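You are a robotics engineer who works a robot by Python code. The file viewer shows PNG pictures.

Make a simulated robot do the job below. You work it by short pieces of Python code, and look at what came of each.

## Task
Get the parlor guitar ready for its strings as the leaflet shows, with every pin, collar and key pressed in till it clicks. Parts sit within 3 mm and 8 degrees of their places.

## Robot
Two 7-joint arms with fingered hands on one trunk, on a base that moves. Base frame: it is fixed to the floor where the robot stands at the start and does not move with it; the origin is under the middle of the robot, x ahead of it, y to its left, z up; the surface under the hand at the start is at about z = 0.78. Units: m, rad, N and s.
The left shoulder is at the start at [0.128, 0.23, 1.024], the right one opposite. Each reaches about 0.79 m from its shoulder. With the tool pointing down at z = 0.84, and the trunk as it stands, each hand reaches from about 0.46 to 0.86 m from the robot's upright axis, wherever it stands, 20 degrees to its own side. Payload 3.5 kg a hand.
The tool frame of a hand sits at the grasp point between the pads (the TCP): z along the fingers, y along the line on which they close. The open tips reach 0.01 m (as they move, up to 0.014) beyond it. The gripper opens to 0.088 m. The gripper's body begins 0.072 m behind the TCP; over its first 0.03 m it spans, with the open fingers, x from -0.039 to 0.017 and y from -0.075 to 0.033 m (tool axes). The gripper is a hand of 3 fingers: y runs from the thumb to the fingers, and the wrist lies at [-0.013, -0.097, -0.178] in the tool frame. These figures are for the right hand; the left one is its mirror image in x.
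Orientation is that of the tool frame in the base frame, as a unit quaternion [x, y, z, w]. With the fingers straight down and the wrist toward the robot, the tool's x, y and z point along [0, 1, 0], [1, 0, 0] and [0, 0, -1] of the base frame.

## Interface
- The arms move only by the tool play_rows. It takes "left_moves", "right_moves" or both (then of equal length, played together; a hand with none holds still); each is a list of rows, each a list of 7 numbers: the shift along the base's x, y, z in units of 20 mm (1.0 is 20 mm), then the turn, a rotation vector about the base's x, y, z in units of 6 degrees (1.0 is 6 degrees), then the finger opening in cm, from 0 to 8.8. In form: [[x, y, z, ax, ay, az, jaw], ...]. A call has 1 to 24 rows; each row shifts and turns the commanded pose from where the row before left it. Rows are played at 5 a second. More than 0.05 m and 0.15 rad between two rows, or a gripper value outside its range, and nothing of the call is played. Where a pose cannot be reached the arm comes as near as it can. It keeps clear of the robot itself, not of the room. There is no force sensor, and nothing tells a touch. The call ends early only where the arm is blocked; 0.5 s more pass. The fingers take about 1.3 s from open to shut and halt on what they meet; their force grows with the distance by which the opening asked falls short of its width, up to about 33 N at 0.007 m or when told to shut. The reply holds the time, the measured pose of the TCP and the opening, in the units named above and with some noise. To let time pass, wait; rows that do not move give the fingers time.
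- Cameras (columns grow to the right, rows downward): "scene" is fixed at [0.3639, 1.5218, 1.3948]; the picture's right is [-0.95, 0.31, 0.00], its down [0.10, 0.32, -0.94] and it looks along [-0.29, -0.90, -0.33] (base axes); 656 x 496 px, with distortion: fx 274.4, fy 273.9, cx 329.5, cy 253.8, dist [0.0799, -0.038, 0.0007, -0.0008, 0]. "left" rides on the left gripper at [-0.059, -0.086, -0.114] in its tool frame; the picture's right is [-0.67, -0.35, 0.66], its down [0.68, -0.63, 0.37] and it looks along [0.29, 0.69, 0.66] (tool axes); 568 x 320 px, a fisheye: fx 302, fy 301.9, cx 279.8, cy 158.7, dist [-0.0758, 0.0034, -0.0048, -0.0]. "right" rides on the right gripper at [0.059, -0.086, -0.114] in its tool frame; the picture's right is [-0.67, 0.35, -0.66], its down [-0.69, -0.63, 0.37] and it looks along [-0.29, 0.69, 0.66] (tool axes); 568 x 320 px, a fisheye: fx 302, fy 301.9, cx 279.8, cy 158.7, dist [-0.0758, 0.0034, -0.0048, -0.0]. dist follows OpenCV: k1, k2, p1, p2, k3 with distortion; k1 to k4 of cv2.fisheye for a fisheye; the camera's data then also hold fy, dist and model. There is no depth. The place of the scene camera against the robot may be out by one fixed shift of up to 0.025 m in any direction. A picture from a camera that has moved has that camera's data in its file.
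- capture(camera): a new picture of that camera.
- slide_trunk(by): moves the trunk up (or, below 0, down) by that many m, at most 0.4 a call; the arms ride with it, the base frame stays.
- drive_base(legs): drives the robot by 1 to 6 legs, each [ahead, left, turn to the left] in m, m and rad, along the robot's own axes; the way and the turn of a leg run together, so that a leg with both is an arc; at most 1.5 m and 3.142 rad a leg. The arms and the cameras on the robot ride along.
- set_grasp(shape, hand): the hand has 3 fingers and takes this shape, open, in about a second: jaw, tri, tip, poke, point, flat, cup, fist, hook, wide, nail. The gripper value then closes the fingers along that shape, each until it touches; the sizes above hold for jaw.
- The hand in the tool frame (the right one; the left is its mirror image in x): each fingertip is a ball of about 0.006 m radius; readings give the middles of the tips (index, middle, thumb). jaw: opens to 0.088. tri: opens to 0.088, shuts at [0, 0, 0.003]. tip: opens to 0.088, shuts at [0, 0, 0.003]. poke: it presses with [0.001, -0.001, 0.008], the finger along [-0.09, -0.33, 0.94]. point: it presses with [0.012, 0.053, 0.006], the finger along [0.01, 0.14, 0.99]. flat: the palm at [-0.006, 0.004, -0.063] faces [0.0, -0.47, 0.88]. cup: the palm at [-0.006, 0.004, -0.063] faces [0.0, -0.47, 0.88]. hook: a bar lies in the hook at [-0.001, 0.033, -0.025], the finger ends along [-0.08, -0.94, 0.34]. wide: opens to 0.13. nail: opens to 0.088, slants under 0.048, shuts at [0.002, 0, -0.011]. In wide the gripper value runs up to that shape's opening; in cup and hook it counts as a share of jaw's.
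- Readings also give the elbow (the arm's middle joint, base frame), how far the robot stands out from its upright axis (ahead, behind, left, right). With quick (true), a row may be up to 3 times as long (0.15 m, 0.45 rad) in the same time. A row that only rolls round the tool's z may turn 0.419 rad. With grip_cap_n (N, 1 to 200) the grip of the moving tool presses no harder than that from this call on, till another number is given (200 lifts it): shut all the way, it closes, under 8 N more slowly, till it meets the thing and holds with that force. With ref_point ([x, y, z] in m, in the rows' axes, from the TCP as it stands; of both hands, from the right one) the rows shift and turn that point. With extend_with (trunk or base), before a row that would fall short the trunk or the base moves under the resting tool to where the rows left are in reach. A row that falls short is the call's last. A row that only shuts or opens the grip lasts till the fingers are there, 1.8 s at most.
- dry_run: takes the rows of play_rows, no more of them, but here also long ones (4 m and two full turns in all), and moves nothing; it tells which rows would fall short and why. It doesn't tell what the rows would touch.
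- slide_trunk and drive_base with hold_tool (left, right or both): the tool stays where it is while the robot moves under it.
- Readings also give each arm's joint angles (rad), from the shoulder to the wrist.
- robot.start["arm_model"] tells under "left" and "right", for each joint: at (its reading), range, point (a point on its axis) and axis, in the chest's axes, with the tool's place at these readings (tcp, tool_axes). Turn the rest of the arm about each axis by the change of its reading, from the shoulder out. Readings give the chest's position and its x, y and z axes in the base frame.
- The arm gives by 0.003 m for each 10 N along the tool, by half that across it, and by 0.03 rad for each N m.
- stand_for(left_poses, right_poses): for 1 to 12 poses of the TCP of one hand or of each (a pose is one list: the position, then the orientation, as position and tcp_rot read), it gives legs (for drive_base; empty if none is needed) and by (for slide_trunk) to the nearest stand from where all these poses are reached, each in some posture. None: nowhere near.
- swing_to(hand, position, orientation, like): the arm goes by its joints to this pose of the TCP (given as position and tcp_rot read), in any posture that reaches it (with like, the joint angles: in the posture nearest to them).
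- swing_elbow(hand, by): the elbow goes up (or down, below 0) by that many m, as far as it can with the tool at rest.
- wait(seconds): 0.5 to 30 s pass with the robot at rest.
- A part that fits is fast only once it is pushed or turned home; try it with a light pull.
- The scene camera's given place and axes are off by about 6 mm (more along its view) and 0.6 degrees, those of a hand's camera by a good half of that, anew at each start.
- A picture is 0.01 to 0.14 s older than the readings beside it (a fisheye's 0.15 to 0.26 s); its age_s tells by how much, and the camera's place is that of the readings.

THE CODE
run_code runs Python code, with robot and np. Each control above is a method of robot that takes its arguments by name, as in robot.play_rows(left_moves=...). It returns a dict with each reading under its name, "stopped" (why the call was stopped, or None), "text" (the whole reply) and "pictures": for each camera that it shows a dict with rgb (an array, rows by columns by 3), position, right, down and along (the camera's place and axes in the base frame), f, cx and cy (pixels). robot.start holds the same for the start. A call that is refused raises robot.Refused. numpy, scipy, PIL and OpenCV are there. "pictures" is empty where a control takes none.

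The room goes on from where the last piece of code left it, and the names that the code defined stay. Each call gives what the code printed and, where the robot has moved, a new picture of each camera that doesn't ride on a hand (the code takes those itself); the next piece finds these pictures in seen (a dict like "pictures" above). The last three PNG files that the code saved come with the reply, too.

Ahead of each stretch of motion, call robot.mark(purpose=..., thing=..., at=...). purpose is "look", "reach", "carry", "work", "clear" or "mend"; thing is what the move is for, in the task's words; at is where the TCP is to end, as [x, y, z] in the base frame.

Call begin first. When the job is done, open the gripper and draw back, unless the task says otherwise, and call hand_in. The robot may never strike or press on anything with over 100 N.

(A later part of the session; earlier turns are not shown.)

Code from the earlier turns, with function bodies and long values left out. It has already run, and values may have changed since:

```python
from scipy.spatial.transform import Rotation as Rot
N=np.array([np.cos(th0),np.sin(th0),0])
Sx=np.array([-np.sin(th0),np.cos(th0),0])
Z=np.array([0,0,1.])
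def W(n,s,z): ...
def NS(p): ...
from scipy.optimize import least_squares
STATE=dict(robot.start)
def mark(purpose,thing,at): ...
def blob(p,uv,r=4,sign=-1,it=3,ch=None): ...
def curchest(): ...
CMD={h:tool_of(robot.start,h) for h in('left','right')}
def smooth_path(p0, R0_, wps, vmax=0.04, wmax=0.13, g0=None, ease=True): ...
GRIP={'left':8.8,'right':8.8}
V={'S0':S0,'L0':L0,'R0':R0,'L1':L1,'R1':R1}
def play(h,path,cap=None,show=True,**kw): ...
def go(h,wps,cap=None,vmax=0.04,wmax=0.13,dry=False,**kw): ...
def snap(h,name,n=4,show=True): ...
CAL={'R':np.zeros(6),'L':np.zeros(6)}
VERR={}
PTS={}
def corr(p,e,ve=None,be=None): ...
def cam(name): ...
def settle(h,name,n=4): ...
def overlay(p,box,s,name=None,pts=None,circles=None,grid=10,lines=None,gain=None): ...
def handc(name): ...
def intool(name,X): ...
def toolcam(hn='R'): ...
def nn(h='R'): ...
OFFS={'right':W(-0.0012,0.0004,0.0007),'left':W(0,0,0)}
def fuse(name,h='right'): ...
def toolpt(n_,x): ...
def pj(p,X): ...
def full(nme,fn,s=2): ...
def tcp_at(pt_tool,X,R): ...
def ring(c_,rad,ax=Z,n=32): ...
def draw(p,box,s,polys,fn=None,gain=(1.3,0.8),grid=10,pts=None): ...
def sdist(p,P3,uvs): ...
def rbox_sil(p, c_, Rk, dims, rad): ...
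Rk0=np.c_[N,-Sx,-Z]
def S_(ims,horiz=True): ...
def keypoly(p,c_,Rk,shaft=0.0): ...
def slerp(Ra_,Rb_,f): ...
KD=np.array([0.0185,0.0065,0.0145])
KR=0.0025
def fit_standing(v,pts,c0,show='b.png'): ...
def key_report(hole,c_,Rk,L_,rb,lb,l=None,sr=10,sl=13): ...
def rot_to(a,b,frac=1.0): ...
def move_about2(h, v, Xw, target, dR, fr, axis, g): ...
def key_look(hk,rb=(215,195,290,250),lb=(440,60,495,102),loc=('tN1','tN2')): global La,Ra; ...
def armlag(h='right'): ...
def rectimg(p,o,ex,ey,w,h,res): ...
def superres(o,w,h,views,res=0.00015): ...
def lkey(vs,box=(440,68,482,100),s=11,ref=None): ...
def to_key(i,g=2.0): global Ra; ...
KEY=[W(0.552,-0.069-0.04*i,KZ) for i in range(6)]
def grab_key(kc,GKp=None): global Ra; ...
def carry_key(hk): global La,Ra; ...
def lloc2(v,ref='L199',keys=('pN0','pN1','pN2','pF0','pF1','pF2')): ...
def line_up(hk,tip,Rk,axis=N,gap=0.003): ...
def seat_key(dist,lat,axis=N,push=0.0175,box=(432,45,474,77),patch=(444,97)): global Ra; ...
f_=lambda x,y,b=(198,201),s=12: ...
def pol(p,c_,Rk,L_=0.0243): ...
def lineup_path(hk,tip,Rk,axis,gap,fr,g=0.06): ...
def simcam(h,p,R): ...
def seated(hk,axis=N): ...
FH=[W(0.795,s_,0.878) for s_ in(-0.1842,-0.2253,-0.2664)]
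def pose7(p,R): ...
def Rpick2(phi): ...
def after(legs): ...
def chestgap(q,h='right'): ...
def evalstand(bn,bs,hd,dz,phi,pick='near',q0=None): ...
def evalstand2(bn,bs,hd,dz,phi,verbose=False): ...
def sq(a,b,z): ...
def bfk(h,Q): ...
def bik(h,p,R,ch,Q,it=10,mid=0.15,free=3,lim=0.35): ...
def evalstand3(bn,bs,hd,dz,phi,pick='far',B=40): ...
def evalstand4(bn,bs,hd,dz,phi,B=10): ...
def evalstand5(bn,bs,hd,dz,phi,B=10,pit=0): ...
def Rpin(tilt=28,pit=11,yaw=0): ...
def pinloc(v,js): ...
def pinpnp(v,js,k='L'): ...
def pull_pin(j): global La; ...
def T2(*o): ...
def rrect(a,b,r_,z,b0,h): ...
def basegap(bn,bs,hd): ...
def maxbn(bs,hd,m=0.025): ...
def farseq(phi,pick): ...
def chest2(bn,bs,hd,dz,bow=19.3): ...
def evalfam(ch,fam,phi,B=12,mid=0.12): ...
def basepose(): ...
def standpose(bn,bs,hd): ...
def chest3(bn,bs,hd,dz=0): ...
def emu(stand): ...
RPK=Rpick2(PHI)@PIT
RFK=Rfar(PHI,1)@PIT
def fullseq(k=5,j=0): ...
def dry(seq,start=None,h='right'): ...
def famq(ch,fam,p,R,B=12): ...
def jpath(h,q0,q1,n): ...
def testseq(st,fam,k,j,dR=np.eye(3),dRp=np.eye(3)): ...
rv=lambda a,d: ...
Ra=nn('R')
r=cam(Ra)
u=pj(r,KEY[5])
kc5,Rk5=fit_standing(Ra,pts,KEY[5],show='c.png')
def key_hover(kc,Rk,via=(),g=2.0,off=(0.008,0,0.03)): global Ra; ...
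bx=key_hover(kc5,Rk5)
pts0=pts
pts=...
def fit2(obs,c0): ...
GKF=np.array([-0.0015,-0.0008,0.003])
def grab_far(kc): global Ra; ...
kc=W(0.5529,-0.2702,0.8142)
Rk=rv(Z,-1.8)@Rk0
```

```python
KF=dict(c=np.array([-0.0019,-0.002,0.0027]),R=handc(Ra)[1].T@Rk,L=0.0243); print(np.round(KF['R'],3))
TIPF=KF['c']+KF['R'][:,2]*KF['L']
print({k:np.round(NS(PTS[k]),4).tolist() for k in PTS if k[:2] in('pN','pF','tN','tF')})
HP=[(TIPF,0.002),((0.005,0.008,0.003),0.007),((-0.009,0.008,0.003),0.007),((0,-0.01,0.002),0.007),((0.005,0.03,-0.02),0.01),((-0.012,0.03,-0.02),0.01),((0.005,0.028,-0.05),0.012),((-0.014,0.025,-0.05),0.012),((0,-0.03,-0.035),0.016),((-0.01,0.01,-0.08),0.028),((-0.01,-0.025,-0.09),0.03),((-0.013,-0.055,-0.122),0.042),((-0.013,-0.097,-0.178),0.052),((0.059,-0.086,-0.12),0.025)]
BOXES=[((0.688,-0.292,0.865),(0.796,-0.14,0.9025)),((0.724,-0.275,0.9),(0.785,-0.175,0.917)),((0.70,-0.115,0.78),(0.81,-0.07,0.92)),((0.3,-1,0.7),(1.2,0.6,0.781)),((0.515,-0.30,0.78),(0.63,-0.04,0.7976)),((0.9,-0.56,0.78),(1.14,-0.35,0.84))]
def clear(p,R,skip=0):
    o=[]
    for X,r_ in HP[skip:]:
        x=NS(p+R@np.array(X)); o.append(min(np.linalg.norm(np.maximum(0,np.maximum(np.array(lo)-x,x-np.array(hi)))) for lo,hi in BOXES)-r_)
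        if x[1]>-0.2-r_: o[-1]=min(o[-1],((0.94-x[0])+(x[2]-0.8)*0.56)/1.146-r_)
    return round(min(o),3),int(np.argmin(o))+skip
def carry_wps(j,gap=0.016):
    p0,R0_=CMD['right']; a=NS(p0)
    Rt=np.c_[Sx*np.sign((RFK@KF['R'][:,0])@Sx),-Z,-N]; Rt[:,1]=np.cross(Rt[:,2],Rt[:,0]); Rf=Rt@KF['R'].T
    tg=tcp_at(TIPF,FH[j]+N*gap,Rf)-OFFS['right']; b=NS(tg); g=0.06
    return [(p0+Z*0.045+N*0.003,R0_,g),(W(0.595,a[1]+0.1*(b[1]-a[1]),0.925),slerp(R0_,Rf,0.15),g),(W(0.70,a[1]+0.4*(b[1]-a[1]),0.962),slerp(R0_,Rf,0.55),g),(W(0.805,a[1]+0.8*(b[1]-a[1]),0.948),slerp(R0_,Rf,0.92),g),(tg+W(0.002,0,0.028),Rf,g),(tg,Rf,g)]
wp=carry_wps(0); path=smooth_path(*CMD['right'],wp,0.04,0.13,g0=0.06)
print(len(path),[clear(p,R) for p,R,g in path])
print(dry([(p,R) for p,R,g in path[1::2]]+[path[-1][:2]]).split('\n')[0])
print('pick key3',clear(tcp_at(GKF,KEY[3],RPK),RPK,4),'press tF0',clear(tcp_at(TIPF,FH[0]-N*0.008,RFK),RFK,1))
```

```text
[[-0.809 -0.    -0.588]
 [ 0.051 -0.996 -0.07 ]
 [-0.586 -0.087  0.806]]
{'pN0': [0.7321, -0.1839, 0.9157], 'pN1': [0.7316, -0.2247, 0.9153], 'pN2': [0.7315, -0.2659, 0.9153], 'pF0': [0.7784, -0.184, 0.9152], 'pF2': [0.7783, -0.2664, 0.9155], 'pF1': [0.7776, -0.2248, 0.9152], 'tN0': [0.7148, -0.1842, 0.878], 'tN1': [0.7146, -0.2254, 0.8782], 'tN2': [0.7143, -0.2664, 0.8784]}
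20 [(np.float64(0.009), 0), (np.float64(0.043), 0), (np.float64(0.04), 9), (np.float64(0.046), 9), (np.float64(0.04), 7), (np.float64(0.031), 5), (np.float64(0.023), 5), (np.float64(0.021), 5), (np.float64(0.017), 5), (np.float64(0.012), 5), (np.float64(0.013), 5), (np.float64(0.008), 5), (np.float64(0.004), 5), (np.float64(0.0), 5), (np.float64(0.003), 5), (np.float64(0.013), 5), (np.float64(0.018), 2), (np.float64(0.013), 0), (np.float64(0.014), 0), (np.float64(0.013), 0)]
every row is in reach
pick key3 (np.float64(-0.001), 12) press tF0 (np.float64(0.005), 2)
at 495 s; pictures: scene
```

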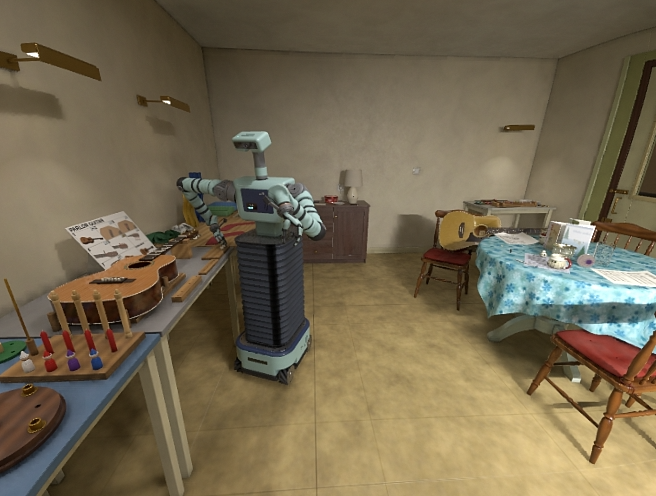

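```python
def carry_wps(j,gap=0.016):
    p0,R0_=CMD['right']; a=NS(p0)
    Rt=np.c_[Sx*np.sign((RFK@KF['R'][:,0])@Sx),-Z,-N]; Rt[:,1]=np.cross(Rt[:,2],Rt[:,0]); Rf=Rt@KF['R'].T
    tg=tcp_at(TIPF,FH[j]+N*gap,Rf)-OFFS['right']; b=NS(tg); g=0.06
    return [(p0+Z*0.04+N*0.003,slerp(R0_,Rf,0.02),g),(W(0.595,a[1]+0.1*(b[1]-a[1]),0.94),slerp(R0_,Rf,0.15),g),(W(0.70,a[1]+0.4*(b[1]-a[1]),0.986),slerp(R0_,Rf,0.55),g),(W(0.805,a[1]+0.8*(b[1]-a[1]),0.972),slerp(R0_,Rf,0.9),g),(tg+W(0.002,0,0.035),Rf,g),(tg,Rf,g)]
def carry_far(j,gap=0.016):
    global Ra
    p0,R0_=CMD['right']; lift=[(p0+Z*z_,R0_,0.06) for z_ in(0.005,0.012,0.022)]
    CMD['right']=lift[-1][:2]; wp=carry_wps(j,gap); path=smooth_path(*CMD['right'],wp,0.035,0.12,g0=0.06); CMD['right']=(p0,R0_)
    print(len(path),min(clear(p,R) for p,R,g in path))
    t=dry([(p,R) for p,R,g in path[1::2]]+[path[-1][:2]]).split('\n')[0]; print(t)
    if not t.startswith('every'): return
    mark('carry','key',path[-1][0]-N*(gap+0.0077))
    play('right',lift,show=False); play('right',path)
    Ra=nn('R'); settle('right',Ra); fuse(Ra); print(STATE['right_opening'],STATE['right_fingertips'])
    r=cam(Ra); c_=toolpt(Ra,KF['c']); Rk=handc(Ra)[1]@KF['R']
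    hs=[(ring(x,0.0024,N),(255,255,0)) for x in FH]
    draw(r,(0,0,568,320),2,hs+[ring(PTS[k],0.003,Z) for k in('pF0','pF1','pF2','pN0','pN1','pN2')],'a.png',grid=50)
    draw(r,(220,190,300,275),11,keypoly(r,c_,Rk,0.0077)+hs,'b.png',grid=5,gain=(1.7,0.65))
FH=[W(0.7952,s_,0.878) for s_ in(-0.1841,-0.2252,-0.2663)]
carry_far(0)
```

```text
21 (np.float64(0.013), 0)
every row is in reach
t 501.5 rows 21 pos [ 0.8389 -0.1854  0.8771] open 0.0031 q [-0.145, 1.656, -1.103, 0.935, -2.522, -1.861, 0.925] elb [ 0.75 -0.26  1.18]
R263 hand [ 0.8374 -0.184   0.8777] -cmd mm [-1.56  0.3   1.45] rot mrad [-2.3  3.8 -0.4]
0.0031 [[0.0058, 0.0054, 0.0036], [-0.0087, 0.0079, 0.003], [0.0003, -0.01, 0.002]]
at 502 s; pictures: scene, a.png, b.png
```

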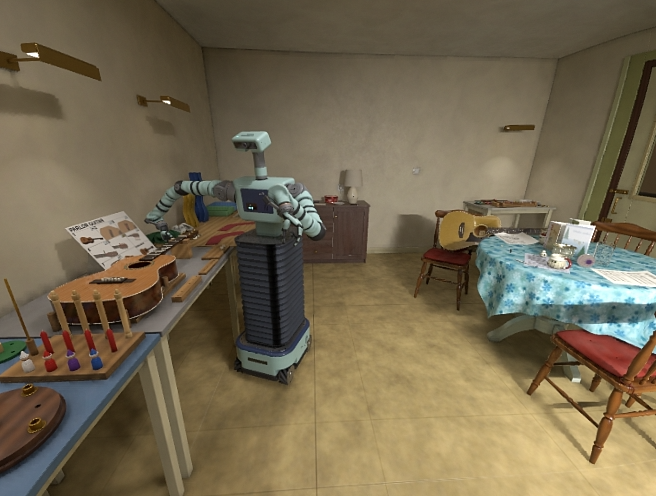

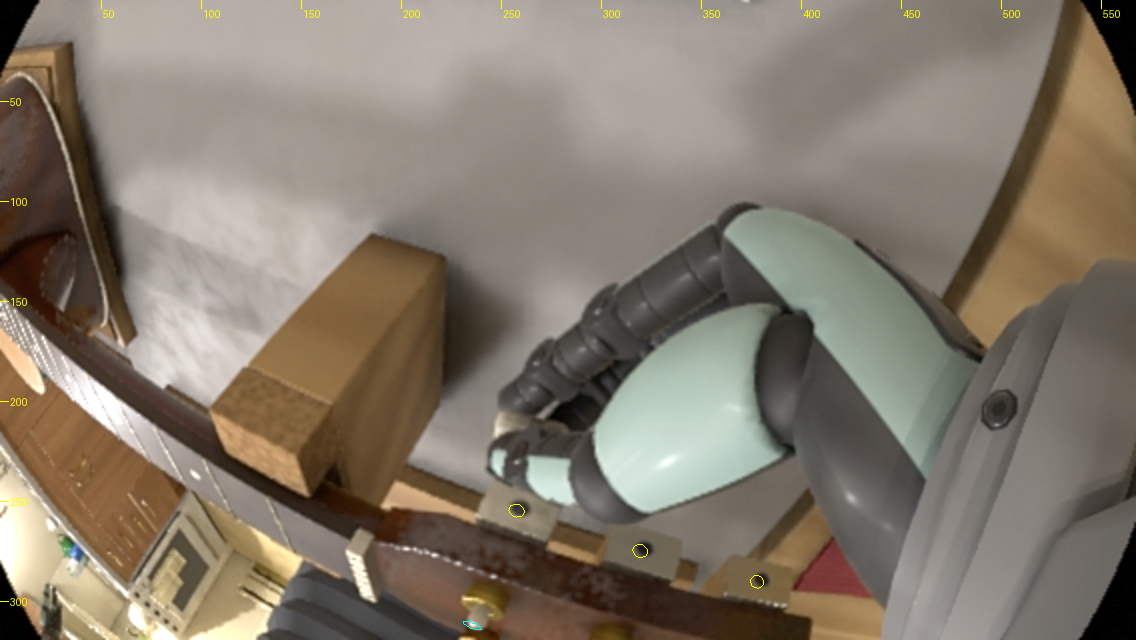

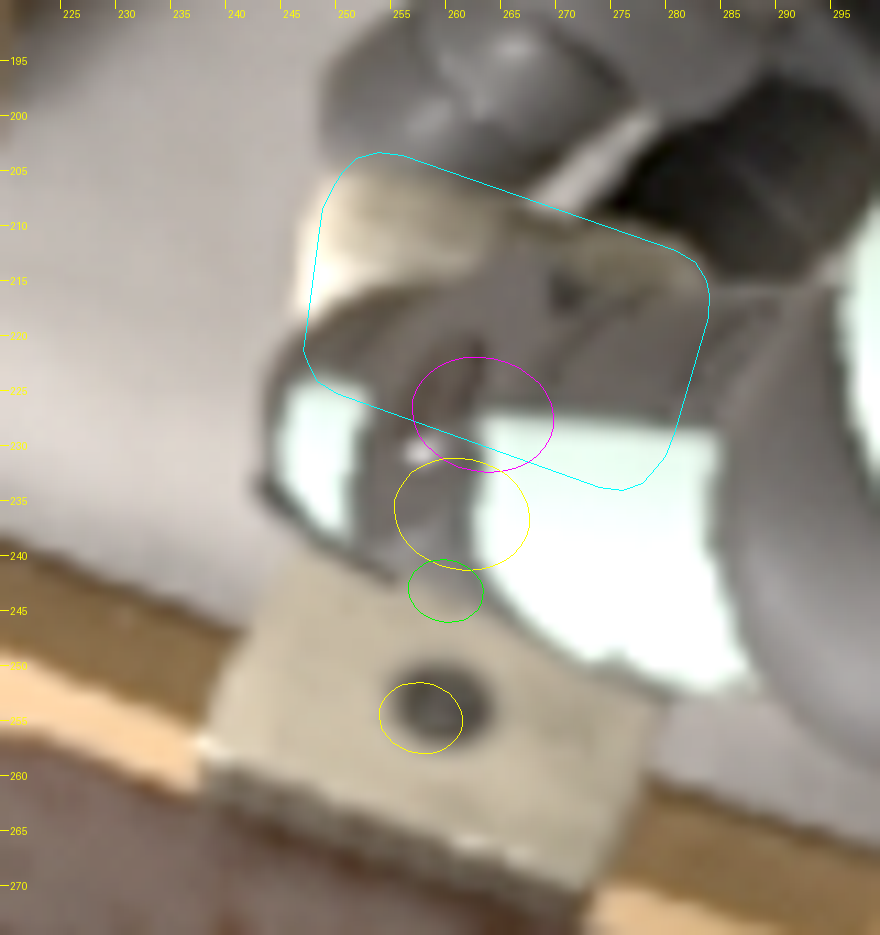

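```python
Rz_=nn('R'); snap('right',Rz_,n=16,show=False)
S_([overlay(V[v],(244,230,280,262),17,None,grid=5,gain=g_) for v,g_ in(('R262',(2.2,0.8)),(Rz_,(1.15,1.0)))]).save('a.png')
S_([overlay(V[v],(242,195,292,228),13,None,grid=5,gain=g_) for v,g_ in(('R262',(2.2,0.7)),(Rz_,(1.4,0.7)))]).save('b.png')
```

```text
at 502 s; pictures: a.png, b.png
```

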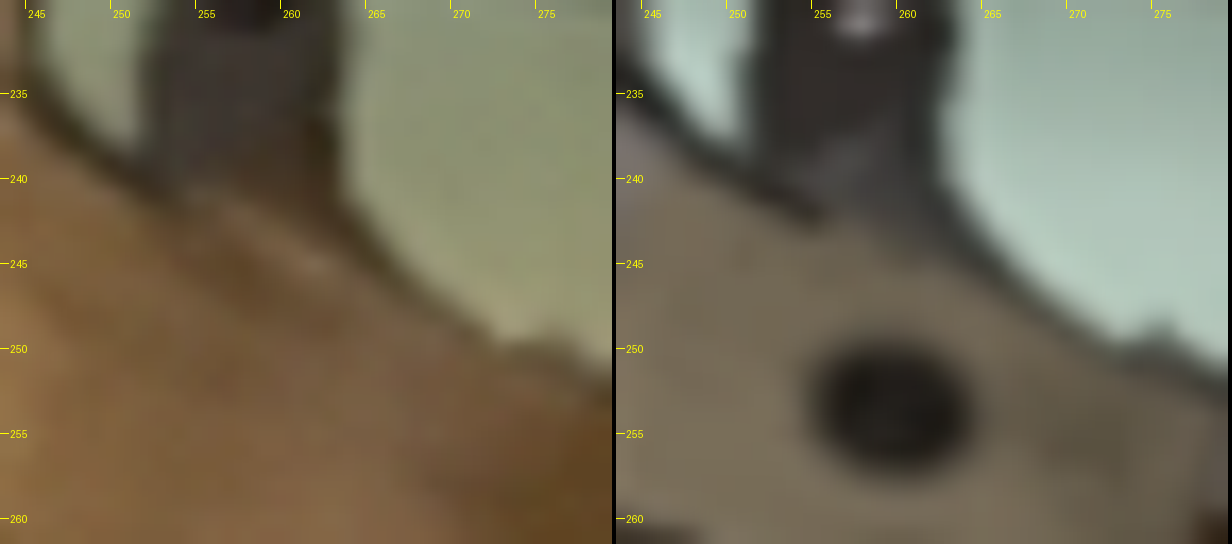

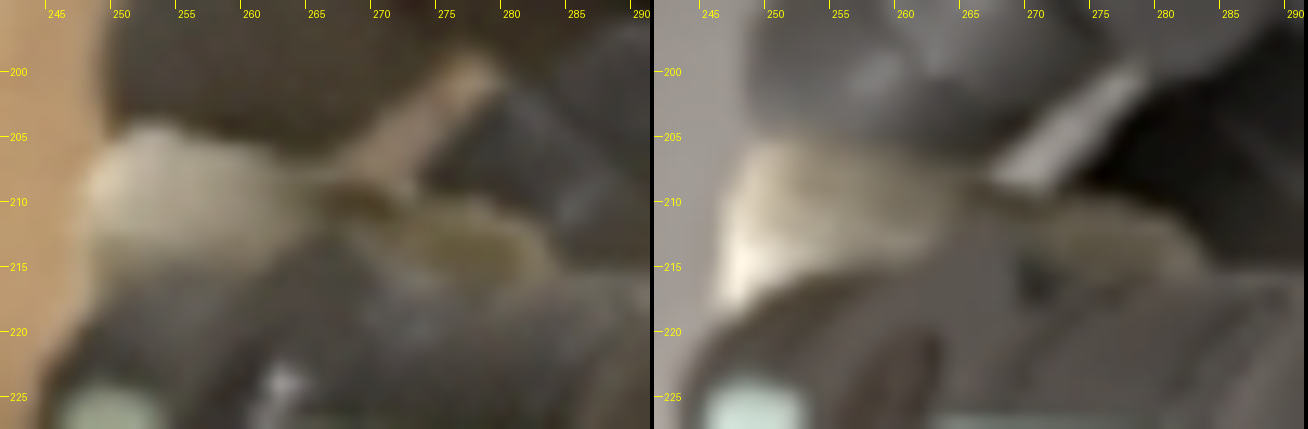

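```python
tipP=intool('R262',kc-Z*0.0243); print('tip from tray',np.round(tipP*1000,1))
def buttonfit(v,pts,tipP,c0,R0k,show=True):
    tc=toolcam(); tc['rgb']=V[v]['rgb']
    def f(x):
        c_=c0+x[:3]*1e-3; Rk=Rot.from_rotvec(x[3:6]*1e-2).as_matrix()@R0k
        return np.r_[(np.array(sdist(tc,rbox_sil(tc,c_,Rk,KD,KR),pts))-0.4)/0.4,(c_+Rk[:,2]*0.0243-tipP)/0.0007,x[:3]/np.array([1.5,0.8,1.5]),x[3:6]/10]
    s_=least_squares(f,np.zeros(6)); x=s_.x; c_=c0+x[:3]*1e-3; Rk=Rot.from_rotvec(x[3:6]*1e-2).as_matrix()@R0k
    print('c',np.round(c_*1000,1),'tip',np.round((c_+Rk[:,2]*0.0243)*1000,1),'turn (wide,thin,axis) deg',np.round(np.degrees(x[3:6]*1e-2)@R0k,1),np.round(s_.fun[:len(pts)]*0.4,1))
    if show: draw(tc,(235,195,295,255),14,keypoly(tc,c_,Rk,0.0077),'b.png',grid=5,gain=(1.6,0.7),pts=pts)
    return dict(c=c_,R=Rk,L=0.0243)
bp=[(251,205.0),(256,205.6),(262,207.2),(268,208.7),(274,209.4),(279,210.3),(282,212.2),(283.8,215),(246.2,216),(246.8,210.5),(248.3,206.7)]
KF=buttonfit(Rz_,bp,tipP,KF['c'],KF['R'])
def holeloc(v,js,sig=(1.5,1.5,0.7),H=None):
    H=H or FH; r=cam(v); uv={j:np.array(blob(V[v],blob(V[v],pj(r,H[j]),5,-1),5,-1)) for j in js}
    e0=VERR.get(v,np.zeros(6)).copy()
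    def f(x):
        c_=corr(V[v],CAL['R'],e0+np.r_[W(*x[:3])*1e-3,x[3:]*1e-3]); return np.r_[np.concatenate([(pj(c_,H[j])-uv[j])/0.3 for j in js]),x[:3]/np.array(sig),x[3:]/2.5]
    s_=least_squares(f,np.zeros(6)); VERR[v]=e0+np.r_[W(*s_.x[:3])*1e-3,s_.x[3:]*1e-3]
    tp,tR=handc(v); print('holes',{j:np.round(u,1).tolist() for j,u in uv.items()},'shift',np.round(s_.x,2),'res',np.round(s_.fun[:-6]*0.3,1),'true-cmd',np.round(NS(tp-CMD['right'][0])*1000,1))
Ra=Rz_; fuse(Ra); holeloc(Ra,[0,1,2],sig=(30,30,30)); fuse(Ra); holeloc(Ra,[0,1,2])
r=cam(Ra)
S_([draw(r,(int(u[0])-26,int(u[1])-22,int(u[0])+26,int(u[1])+22),8,[ring(FH[j],0.0024,N),np.array([FH[j]+W(0,a*0.012,b*0.0105) for a,b in((1,1),(1,-1),(-1,-1),(-1,1),(1,1))])],grid=10) for j in range(3) for u in [pj(r,FH[j])]]).save('a.png')
```

```text
tip from tray [-16.4  -2.8  22.1]
c [-1.6 -2.5  2.8] tip [-16.4  -2.8  22. ] turn (wide,thin,axis) deg [ 3.1  1.8 -7.7] [ 0.1  0.  -0.3 -0.5  0.1  0.3 -0.1  0.5  0.1 -0.   0.3]
holes {0: [259.9, 253.5], 1: [321.9, 273.9], 2: [380.4, 289.4]} shift [-1.45  1.05  0.48  0.6  -0.15  0.3 ] res [-0.1  0.1  0.1 -0.  -0.  -0.1] true-cmd [-1.9  1.   1.2]
holes {0: [259.9, 253.5], 1: [321.9, 273.9], 2: [380.4, 289.4]} shift [-1.42  1.03  0.46  0.56  0.12  0.08] res [-0.1  0.1  0.  -0.  -0.  -0.1] true-cmd [-1.8  0.9  1.2]
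at 502 s; pictures: b.png, a.png
```

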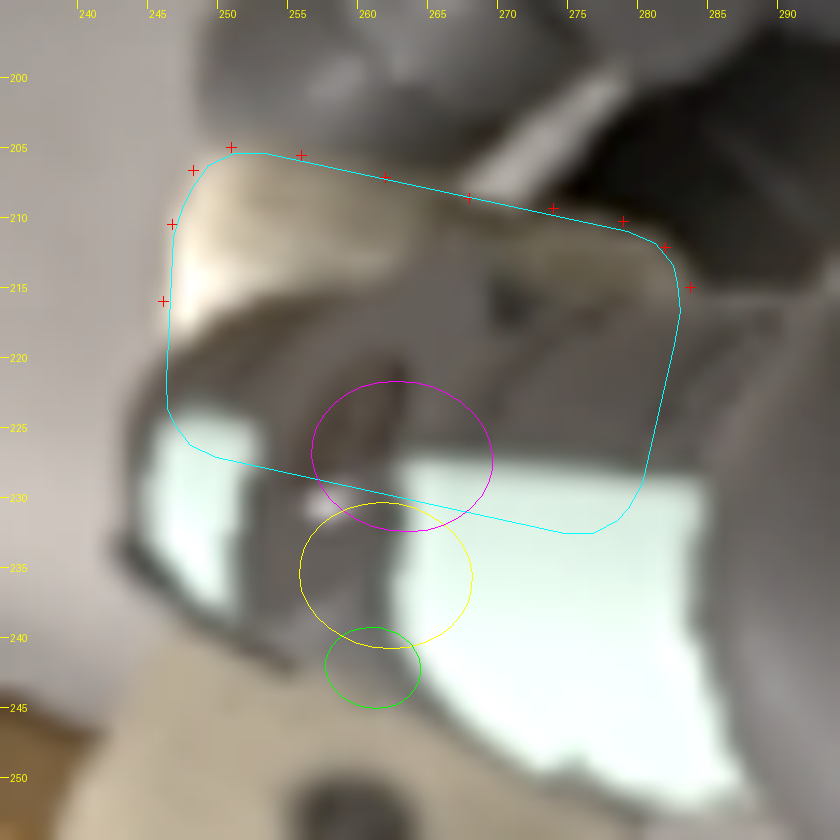

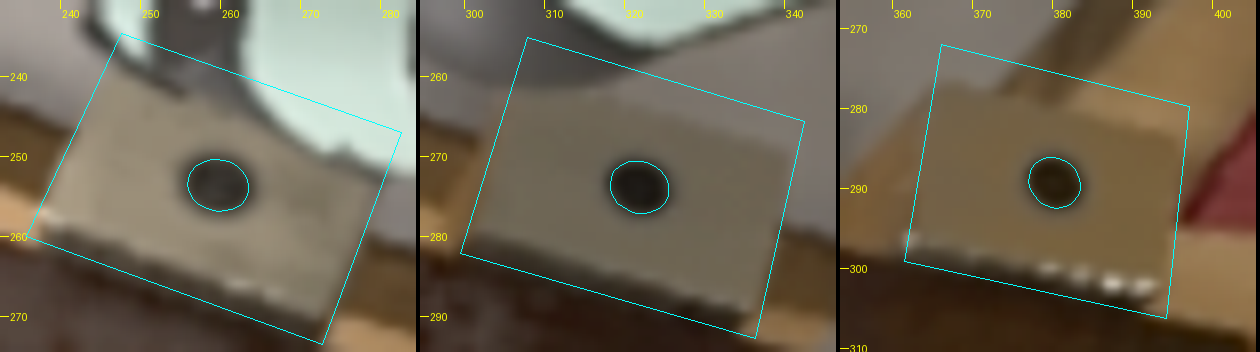

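```python
def far_state(j):
    c_=toolpt(Ra,KF['c']); Rk=handc(Ra)[1]@KF['R']; tip=c_+Rk[:,2]*KF['L']
    print('tip-hole mm',np.round(NS(tip-FH[j])*1000,1),'axis',np.round(NS(Rk[:,2]),3),'wide',np.round(NS(Rk[:,0]),3)); return c_,Rk,tip
def far_lineup(j,gap=0.004,rollfrac=0.8,fr=((0.4,0.3),(0.8,0.65),(1,0.9),(1,1))):
    c_,Rk,tip=far_state(j); axis=-N
    wide=Rk[:,0]*np.sign(Rk[:,0]@Sx); Rt=np.c_[Sx,np.cross(axis,Sx),axis]; Rc_=np.c_[wide,np.cross(Rk[:,2],wide),Rk[:,2]]
    w=Rot.from_matrix(Rt@Rc_.T).as_rotvec(); w=w-N*(w@N)*(1-rollfrac); print('turn',np.round(np.degrees(NS(w)),1))
    path=move_about2('right',Ra,tip,FH[j]-axis*gap,Rot.from_rotvec(w).as_matrix(),fr,axis,0.06)
    t=dry([(p,R) for p,R,g in path]+[(path[-1][0]-N*0.03,path[-1][1])]).split('\n')[0]; print(t,clear(*path[-1][:2],1))
    if t.startswith('every'): play('right',path)
def far_look(j,js):
    global Ra
    Ra=nn('R'); settle('right',Ra,8); fuse(Ra); holeloc(Ra,js); print(STATE['right_opening'],STATE['right_fingertips'])
    c_,Rk,tip=far_state(j); r=cam(Ra)
    return draw(r,(230,195,295,265),12,keypoly(r,c_,Rk,0.0077)+[(ring(FH[j],0.0024,N),(255,128,0))],'a.png',grid=5,gain=(1.4,0.7))
far_lineup(0)
far_look(0,[1,2]);
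```

```text
tip-hole mm [14.3  0.6  0.4] axis [-0.998 -0.028 -0.052] wide [ 0.034 -0.991 -0.132]
turn [-6.1  2.8 -1.8]
every row is in reach (np.float64(0.018), 2)
t 503.0 rows 4 pos [ 0.8296 -0.1866  0.8754] open 0.0031 q [-0.14, 1.698, -1.131, 1.019, -2.578, -1.799, 0.998] elb [ 0.75 -0.26  1.2 ]
R265 hand [ 0.8287 -0.1865  0.8746] -cmd mm [ 0.1  -0.62  0.16] rot mrad [-0.7  6.4 -1.5]
holes {1: [327.2, 260.3], 2: [388.7, 270.0]} shift [-1.81  1.2   0.5  -0.17  0.25 -0.34] res [-0.   0.1 -0.  -0. ] true-cmd [-1.5  0.8  0.9]
0.0031 [[0.0058, 0.0054, 0.0036], [-0.0087, 0.0079, 0.003], [0.0003, -0.01, 0.002]]
tip-hole mm [ 4.4 -0.1 -0.3] axis [-1.     0.002  0.002] wide [-0.002 -1.    -0.027]
at 504 s; pictures: scene, a.png
```

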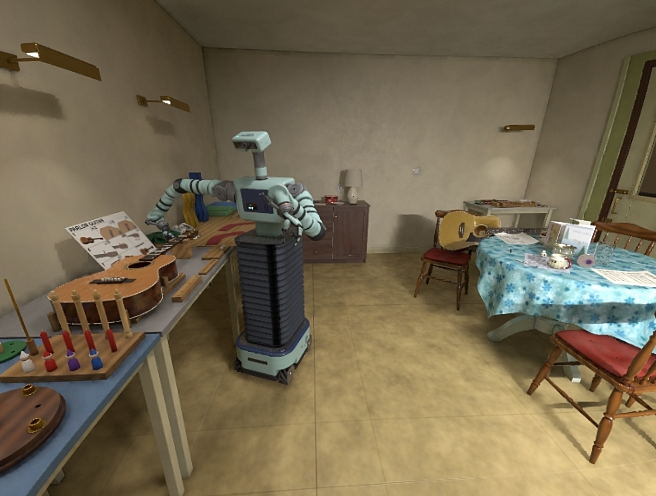

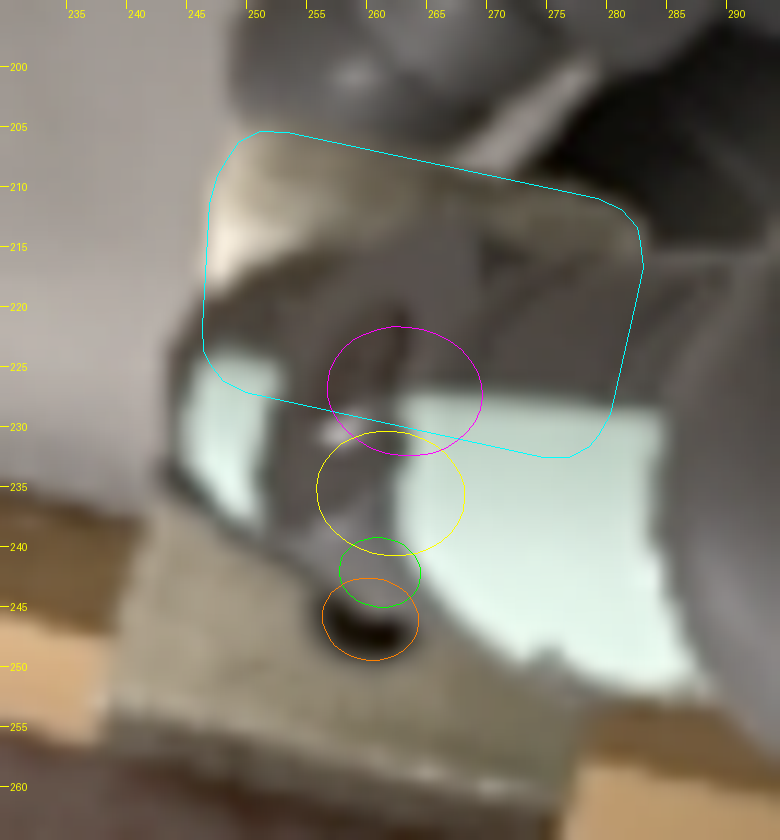

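```python
def far_insert(j,js,depth=0.007):
    c_,Rk,tip=far_state(j); d=FH[j]-N*depth-tip; da=-N*(d@-N); dl=d-da; p0,R0_=CMD['right']
    play('right',[(p0+dl+da*f,R0_,0.06) for f in(0.15,0.42,0.72,1.0)])
    return far_look(j,js)
far_insert(0,[1,2]);
```

```text
tip-hole mm [ 4.4 -0.1 -0.3] axis [-1.     0.002  0.002] wide [-0.002 -1.    -0.027]
t 504.6 rows 4 pos [ 0.8173 -0.1853  0.8759] open 0.0031 q [-0.166, 1.735, -1.136, 1.101, -2.58, -1.735, 0.946] elb [ 0.76 -0.25  1.2 ]
R266 hand [ 0.8171 -0.1854  0.8759] -cmd mm [-0.11  0.38  1.19] rot mrad [-2.1  5.1 -2.3]
holes {1: [335.3, 255.1], 2: [396.8, 261.0]} shift [ 2.98  3.06  1.12 -7.29  2.24 -2.71] res [-0.4 -1.6  0.5  1.8] true-cmd [2.8 3.3 1.9]
0.0031 [[0.0058, 0.0054, 0.0036], [-0.0089, 0.0065, 0.0035], [0.0004, -0.0098, 0.0026]]
tip-hole mm [-2.7  2.6  1. ] axis [-1.     0.005  0.001] wide [-0.005 -1.    -0.019]
at 505 s; pictures: scene, a.png
```

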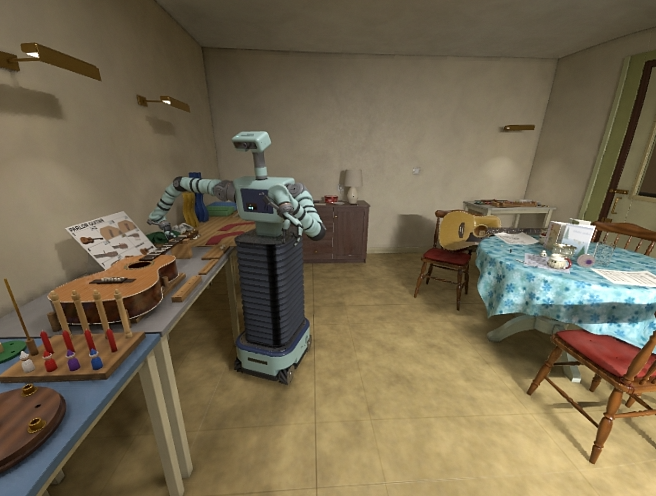

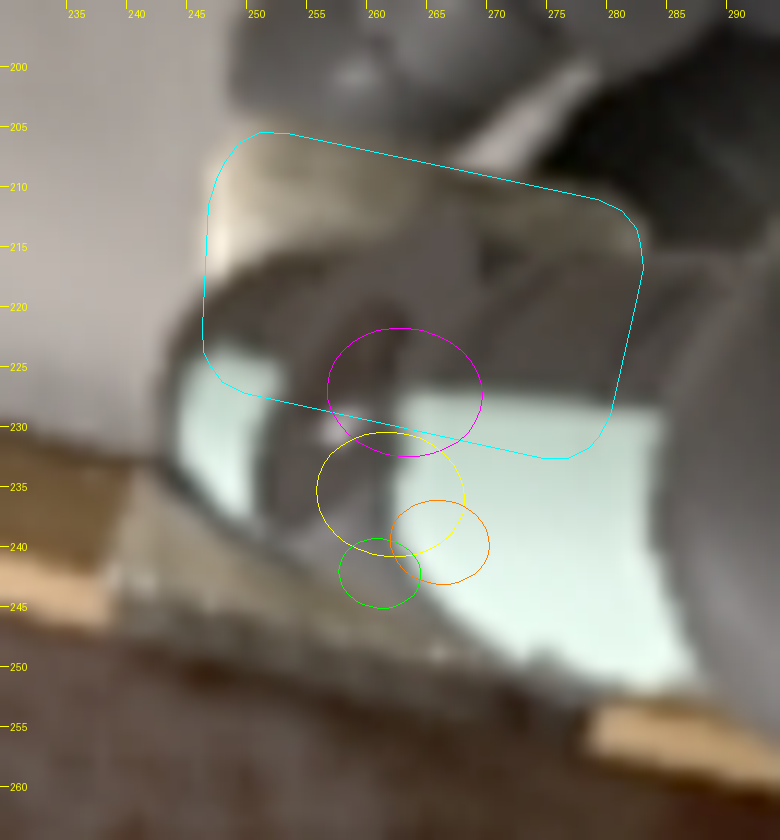

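```python
fuse(Ra); holeloc(Ra,[2]); far_state(0)
r=cam(Ra)
draw(r,(150,200,450,320),4,[(ring(x,0.0024,N),(255,255,0)) for x in FH]+[ring(PTS[k],0.003,Z) for k in('pF0','pF1','pF2','pN0','pN1','pN2')],'a.png',grid=20,gain=(1.4,0.7))
```

```text
holes {2: [396.8, 261.0]} shift [-1.41  0.72  0.38 -0.34  0.19 -0.34] res [-0.   0.1] true-cmd [-1.5  0.9  1.1]
tip-hole mm [-7.1  0.2  0.2] axis [-1.     0.003  0.001] wide [-0.003 -1.    -0.026]
at 505 s; pictures: a.png
```

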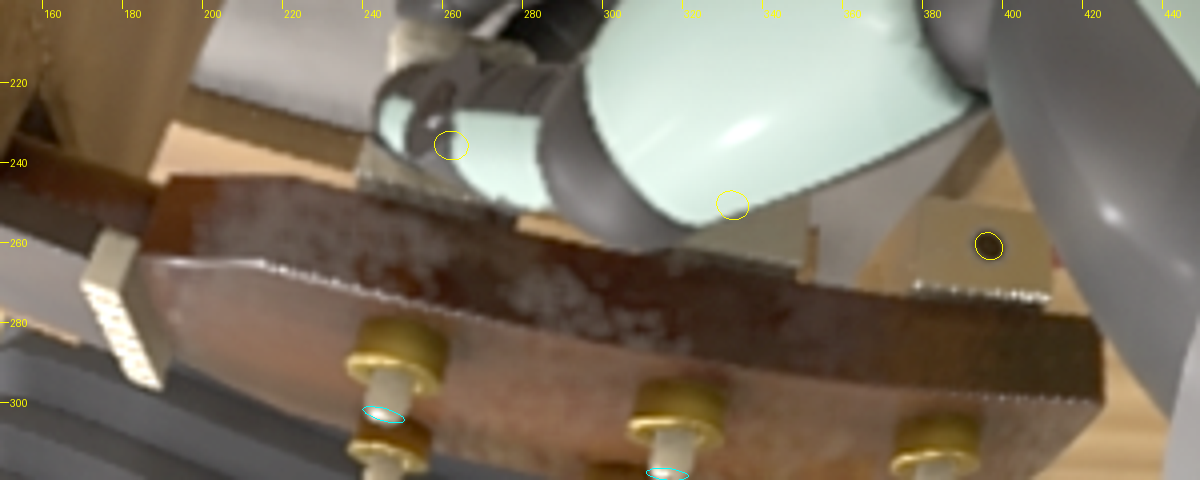

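```python
CHEST0=curchest(); LAG0=armlag(); print(np.round(LAG0,1))
PZ,RZ=CMD['right']; PZ=PZ-N*0.0006
mark('work','key',PZ)
play('right',[(PZ,RZ,0.0)],cap=33,show=False)
Rg=nn('R'); snap('right',Rg,8); print(STATE['right_opening'],STATE['right_fingertips'])
tc=toolcam(); tc['rgb']=V[Rg]['rgb']
a0=draw(tc,(235,195,295,255),9,keypoly(tc,KF['c'],KF['R'])[:1],grid=5,gain=(1.6,0.7))
a0.save('a.png')
```

```text
[ 0.9  4.1 -2. ]
R267 hand [ 0.8165 -0.1853  0.8762] -cmd mm [-0.04  0.45  1.48] rot mrad [-2.6  5.  -2.6]
0.0014 [[0.0049, 0.0041, 0.0035], [-0.0066, 0.0065, 0.0028], [-0.0003, -0.0078, 0.0019]]
at 506 s; pictures: scene, a.png
```

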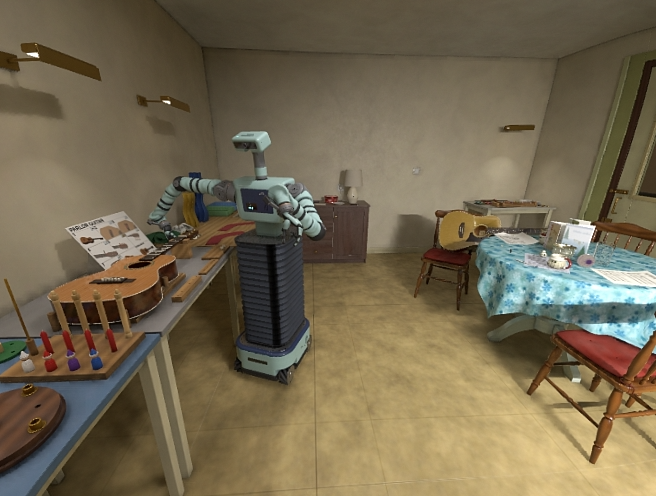

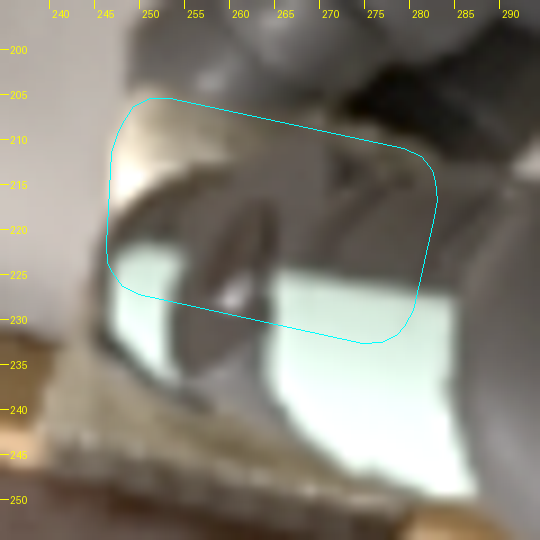

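```python
def press_read(js=[2]):
    global Ra
    Ra=nn('R'); settle('right',Ra,4); tp,tR=V[Ra]['hand']
    print('arm lag',np.round(armlag()-LAG0,1),'chest',np.round(NS(np.array(STATE['chest position'])-CHEST0[0])*1000,1),STATE['right_opening'],STATE['right_fingertips'])
    return overlay(V[Ra],(225,195,295,265),6,None,grid=10,gain=(1.5,0.7))
play('right',[(PZ-N*d,RZ,0.0) for d in(0.002,0.005,0.008,0.008)],cap=33)
i1=press_read(); S_([overlay(V[Rg],(225,195,295,265),6,None,grid=10,gain=(1.5,0.7)),i1]).save('a.png')
```

```text
t 506.7 rows 4 pos [ 0.8154 -0.185   0.8753] open 0.0012 q [-0.183, 1.759, -1.141, 1.147, -2.574, -1.698, 0.913] elb [ 0.75 -0.25  1.21]
R268 hand [ 0.8131 -0.1857  0.8775] -cmd mm [4.55 0.05 2.75] rot mrad [-1.4  2.3 -6. ]
arm lag [-3.5 -0.4 -1.6] chest [2.  1.9 0.6] 0.0012 [[0.0049, 0.0041, 0.0035], [-0.0066, 0.0065, 0.0028], [0.0013, -0.0083, 0.0022]]
at 507 s; pictures: scene, a.png
```

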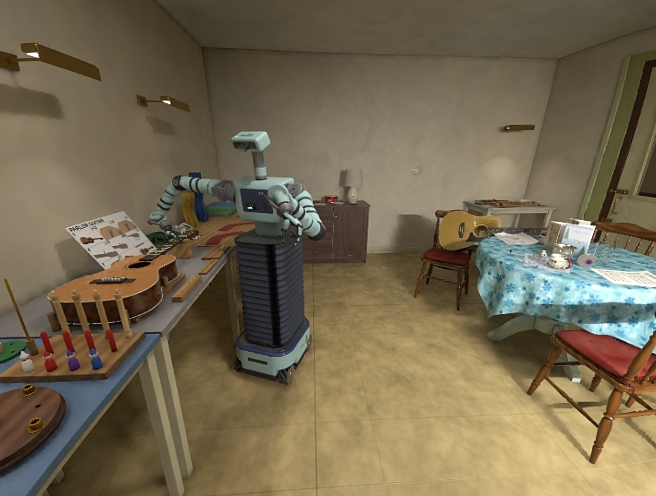

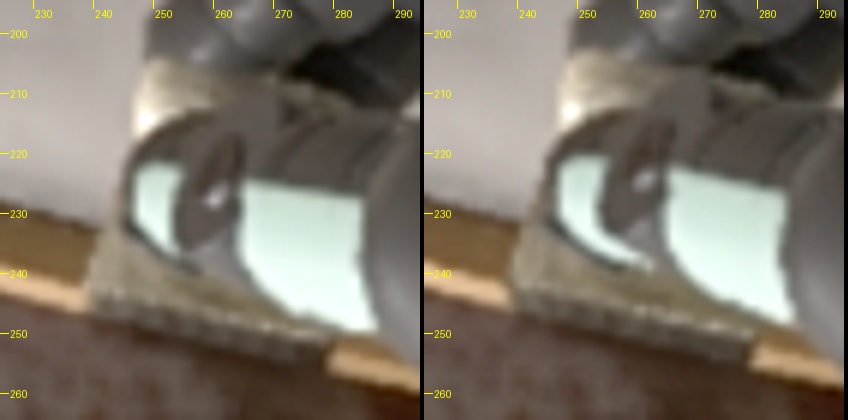

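```python
play('right',[(PZ-N*d,RZ,0.0) for d in(0.011,0.014,0.014)],cap=33,show=False)
i2=press_read()
play('right',[(PZ-N*d,RZ,0.0) for d in(0.009,0.004,0.001)],show=False)
play('right',[(PZ-N*d,RZ,0.0) for d in(0.001,0.001,0.001)],cap=1.5,show=False)
Rg=nn('R'); snap('right',Rg,4); i3=overlay(V[Rg],(225,195,295,265),6,None,grid=10,gain=(1.5,0.7))
play('right',[(PZ-N*d,RZ,0.0) for d in(-0.001,-0.003,-0.0055)],cap=1.5,show=False)
i4=press_read(); S_([i2,i3,i4]).save('a.png')
fuse(Ra); holeloc(Ra,[2]); r=cam(Ra); cS,RS=seated_=FH[0]+N*0.0167,np.c_[Sx,np.cross(-N,Sx),-N]
draw(r,(230,195,295,265),12,keypoly(r,cS,RS)[:1]+[(rbox_sil(r,toolpt(Ra,KF['c']),handc(Ra)[1]@KF['R'],KD,KR),(255,0,0))],'b.png',grid=5,gain=(1.5,0.7))
```

```text
R269 hand [ 0.8116 -0.1862  0.8755] -cmd mm [ 9.02 -0.43  0.76] rot mrad [-1.6 -3.2 -6.5]
arm lag [-5.5  0.3 -2.8] chest [6.  1.3 0.4] 0.0011 [[0.0049, 0.0041, 0.0035], [-0.0066, 0.0065, 0.0028], [0.0026, -0.0075, 0.0032]]
R270 hand [ 0.8153 -0.1854  0.875 ] -cmd mm [-0.26  0.35  0.26] rot mrad [-1.6  0.8 -0.1]
R271 hand [ 0.8211 -0.1854  0.876 ] -cmd mm [-0.97  0.33  1.24] rot mrad [-2.1  0.6 -0.3]
arm lag [ 0.9  0.2 -0.1] chest [-0.7  0.8 -0.6] 0.002 [[0.0054, 0.0053, 0.0035], [-0.0088, 0.0089, 0.0037], [-0.0003, -0.0108, 0.003]]
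holes {2: [392.6, 265.6]} shift [-0.31  0.94 -0.05  0.04 -0.03 -0.14] res [-0. -0.] true-cmd [-0.7  0.8  1.1]
at 512 s; pictures: scene, a.png, b.png
```

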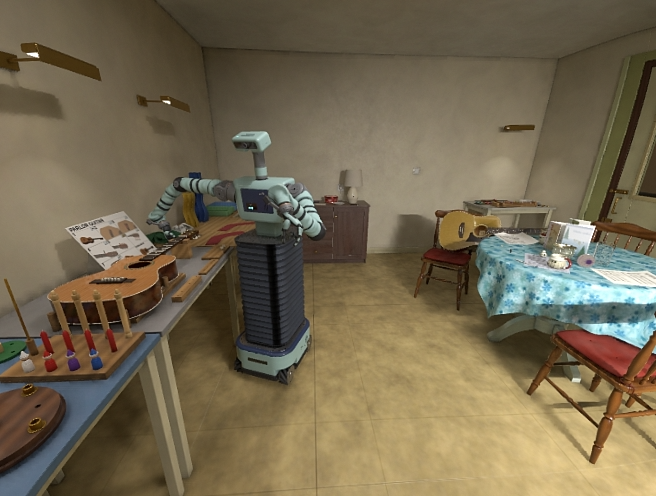

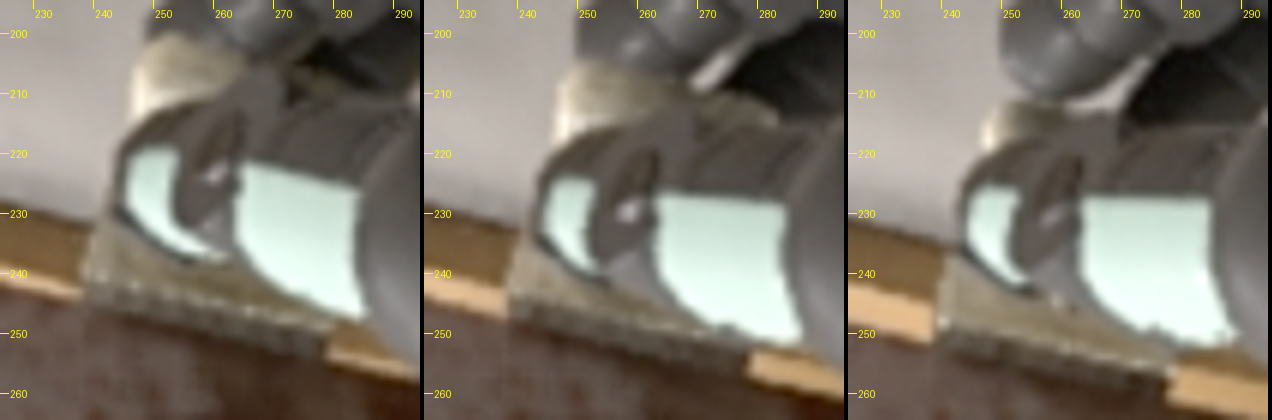

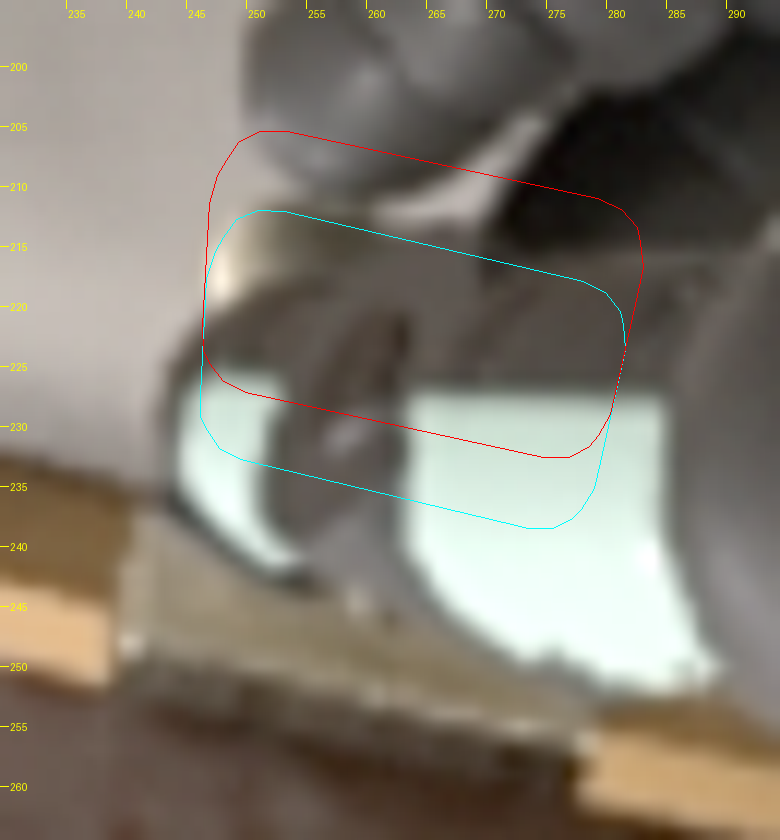

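```python
r=cam('R261'); K3=KEY[3]+W(0.0006,-0.0008,0); K4=KEY[4]+W(0.0006,-0.0008,0)
S_([draw(r,(int(u[0])-21,int(u[1])-20,int(u[0])+21,int(u[1])+24),14,keypoly(r,k_,Rk0),grid=5,gain=(1.6,0.7)) for k_ in(K4,K3) for u in[pj(r,k_)]]).save('a.png')
print([np.floor(pj(r,k_))-np.array([21,20]) for k_ in(K4,K3)])
```

```text
[array([225., 155.]), array([242., 122.])]
at 512 s; pictures: a.png
```

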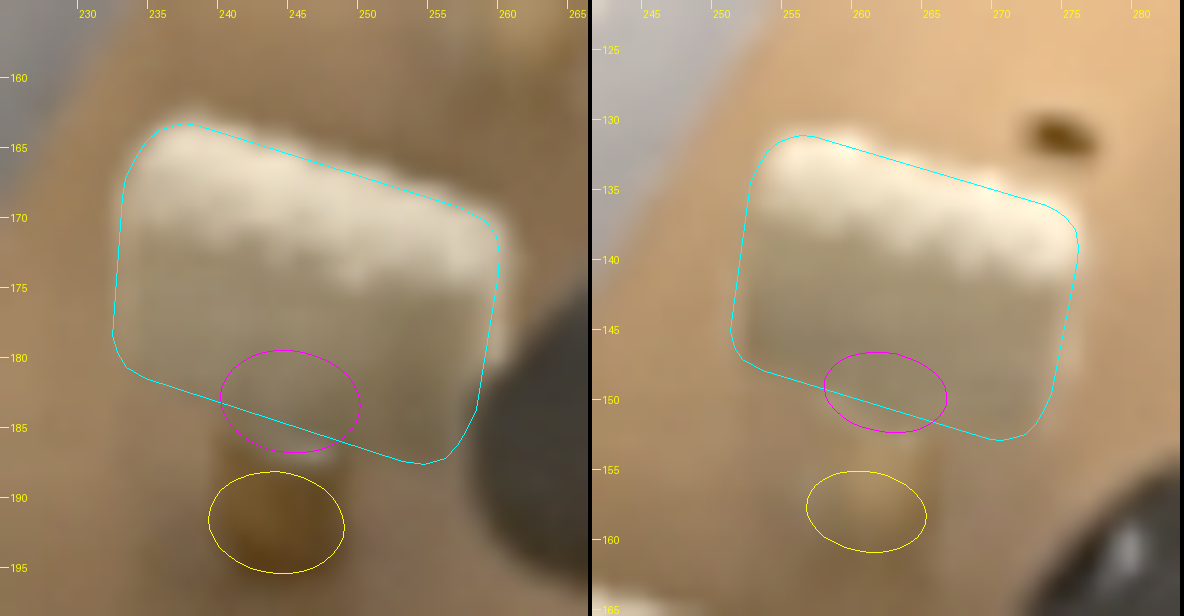

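```python
def far_return(kc,Rp=None,g=2.0,off=(0.008,0,0.03),doit=True):
    global Ra
    Rp=RPK if Rp is None else Rp
    p0,R0_=CMD['right']; a=NS(p0); hov=tcp_at(GKF+np.array(off),kc,Rp)-OFFS['right']; b=NS(hov)
    rel=[(p0+N*0.001,R0_,g),(p0+W(0.011,-0.003,0),R0_,g),(p0+W(0.019,-0.006,0.012),R0_,g)]
    wps=[(W(a[0]+0.018,a[1]-0.008,0.935),slerp(R0_,Rp,0.03),g),(W(0.805,a[1]+0.25*(b[1]-a[1]),0.982),slerp(R0_,Rp,0.12),g),(W(0.70,a[1]+0.6*(b[1]-a[1]),0.99),slerp(R0_,Rp,0.47),g),(W(0.603,b[1],0.935),slerp(R0_,Rp,0.87),g),(hov+W(0.003,0,0.03),Rp,g),(hov,Rp,g)]
    path=smooth_path(rel[-1][0],R0_,wps,0.04,0.13,g0=g)
    print(len(path),min(clear(p,R,1) for p,R,_ in path),'at grasp',clear(tcp_at(GKF,kc,Rp),Rp,4))
    t=dry([(p,R) for p,R,_ in rel[-1:]+path[1::2]+path[-1:]]+[(tcp_at(GKF,kc,Rp),Rp)]).split('\n')[0]; print(t)
    if not (doit and t.startswith('every')): return
    mark('clear','key',rel[-1][0]); play('right',rel,cap=200,show=False)
    mark('reach','key',tcp_at(GKF,kc,Rp)); play('right',path)
    Ra=nn('R'); settle('right',Ra); fuse(Ra); print(STATE['right_opening'],STATE['right_fingertips'])
    full(Ra,'a.png')
    p=cam(Ra); u=pj(p,kc); bb=(int(u[0])-32,int(u[1])-30,int(u[0])+32,int(u[1])+30); print('box',bb)
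    draw(p,bb,12,keypoly(p,kc,Rk0),'b.png',grid=5); return bb
K4=W(0.5528,-0.2297,0.8138)
bx=far_return(K4)
```

```text
20 (np.float64(-0.004), 11) at grasp (np.float64(0.014), 11)
every row is in reach
t 517.4 rows 20 pos [ 0.5765 -0.2316  0.8376] open 0.022 q [-0.026, 1.838, -1.841, 2.021, -2.032, -1.218, -2.47] elb [ 0.75 -0.25  1.23]
R272 hand [ 0.5758 -0.232   0.839 ] -cmd mm [-1.6  -0.23  2.36] rot mrad [-1.4  1.2 -1.2]
0.022 [[0.0046, 0.0157, 0.0024], [-0.0085, 0.0159, 0.0033], [0.0001, -0.0173, 0.0027]]
box (193, 190, 257, 250)
at 518 s; pictures: scene, a.png, b.png
```

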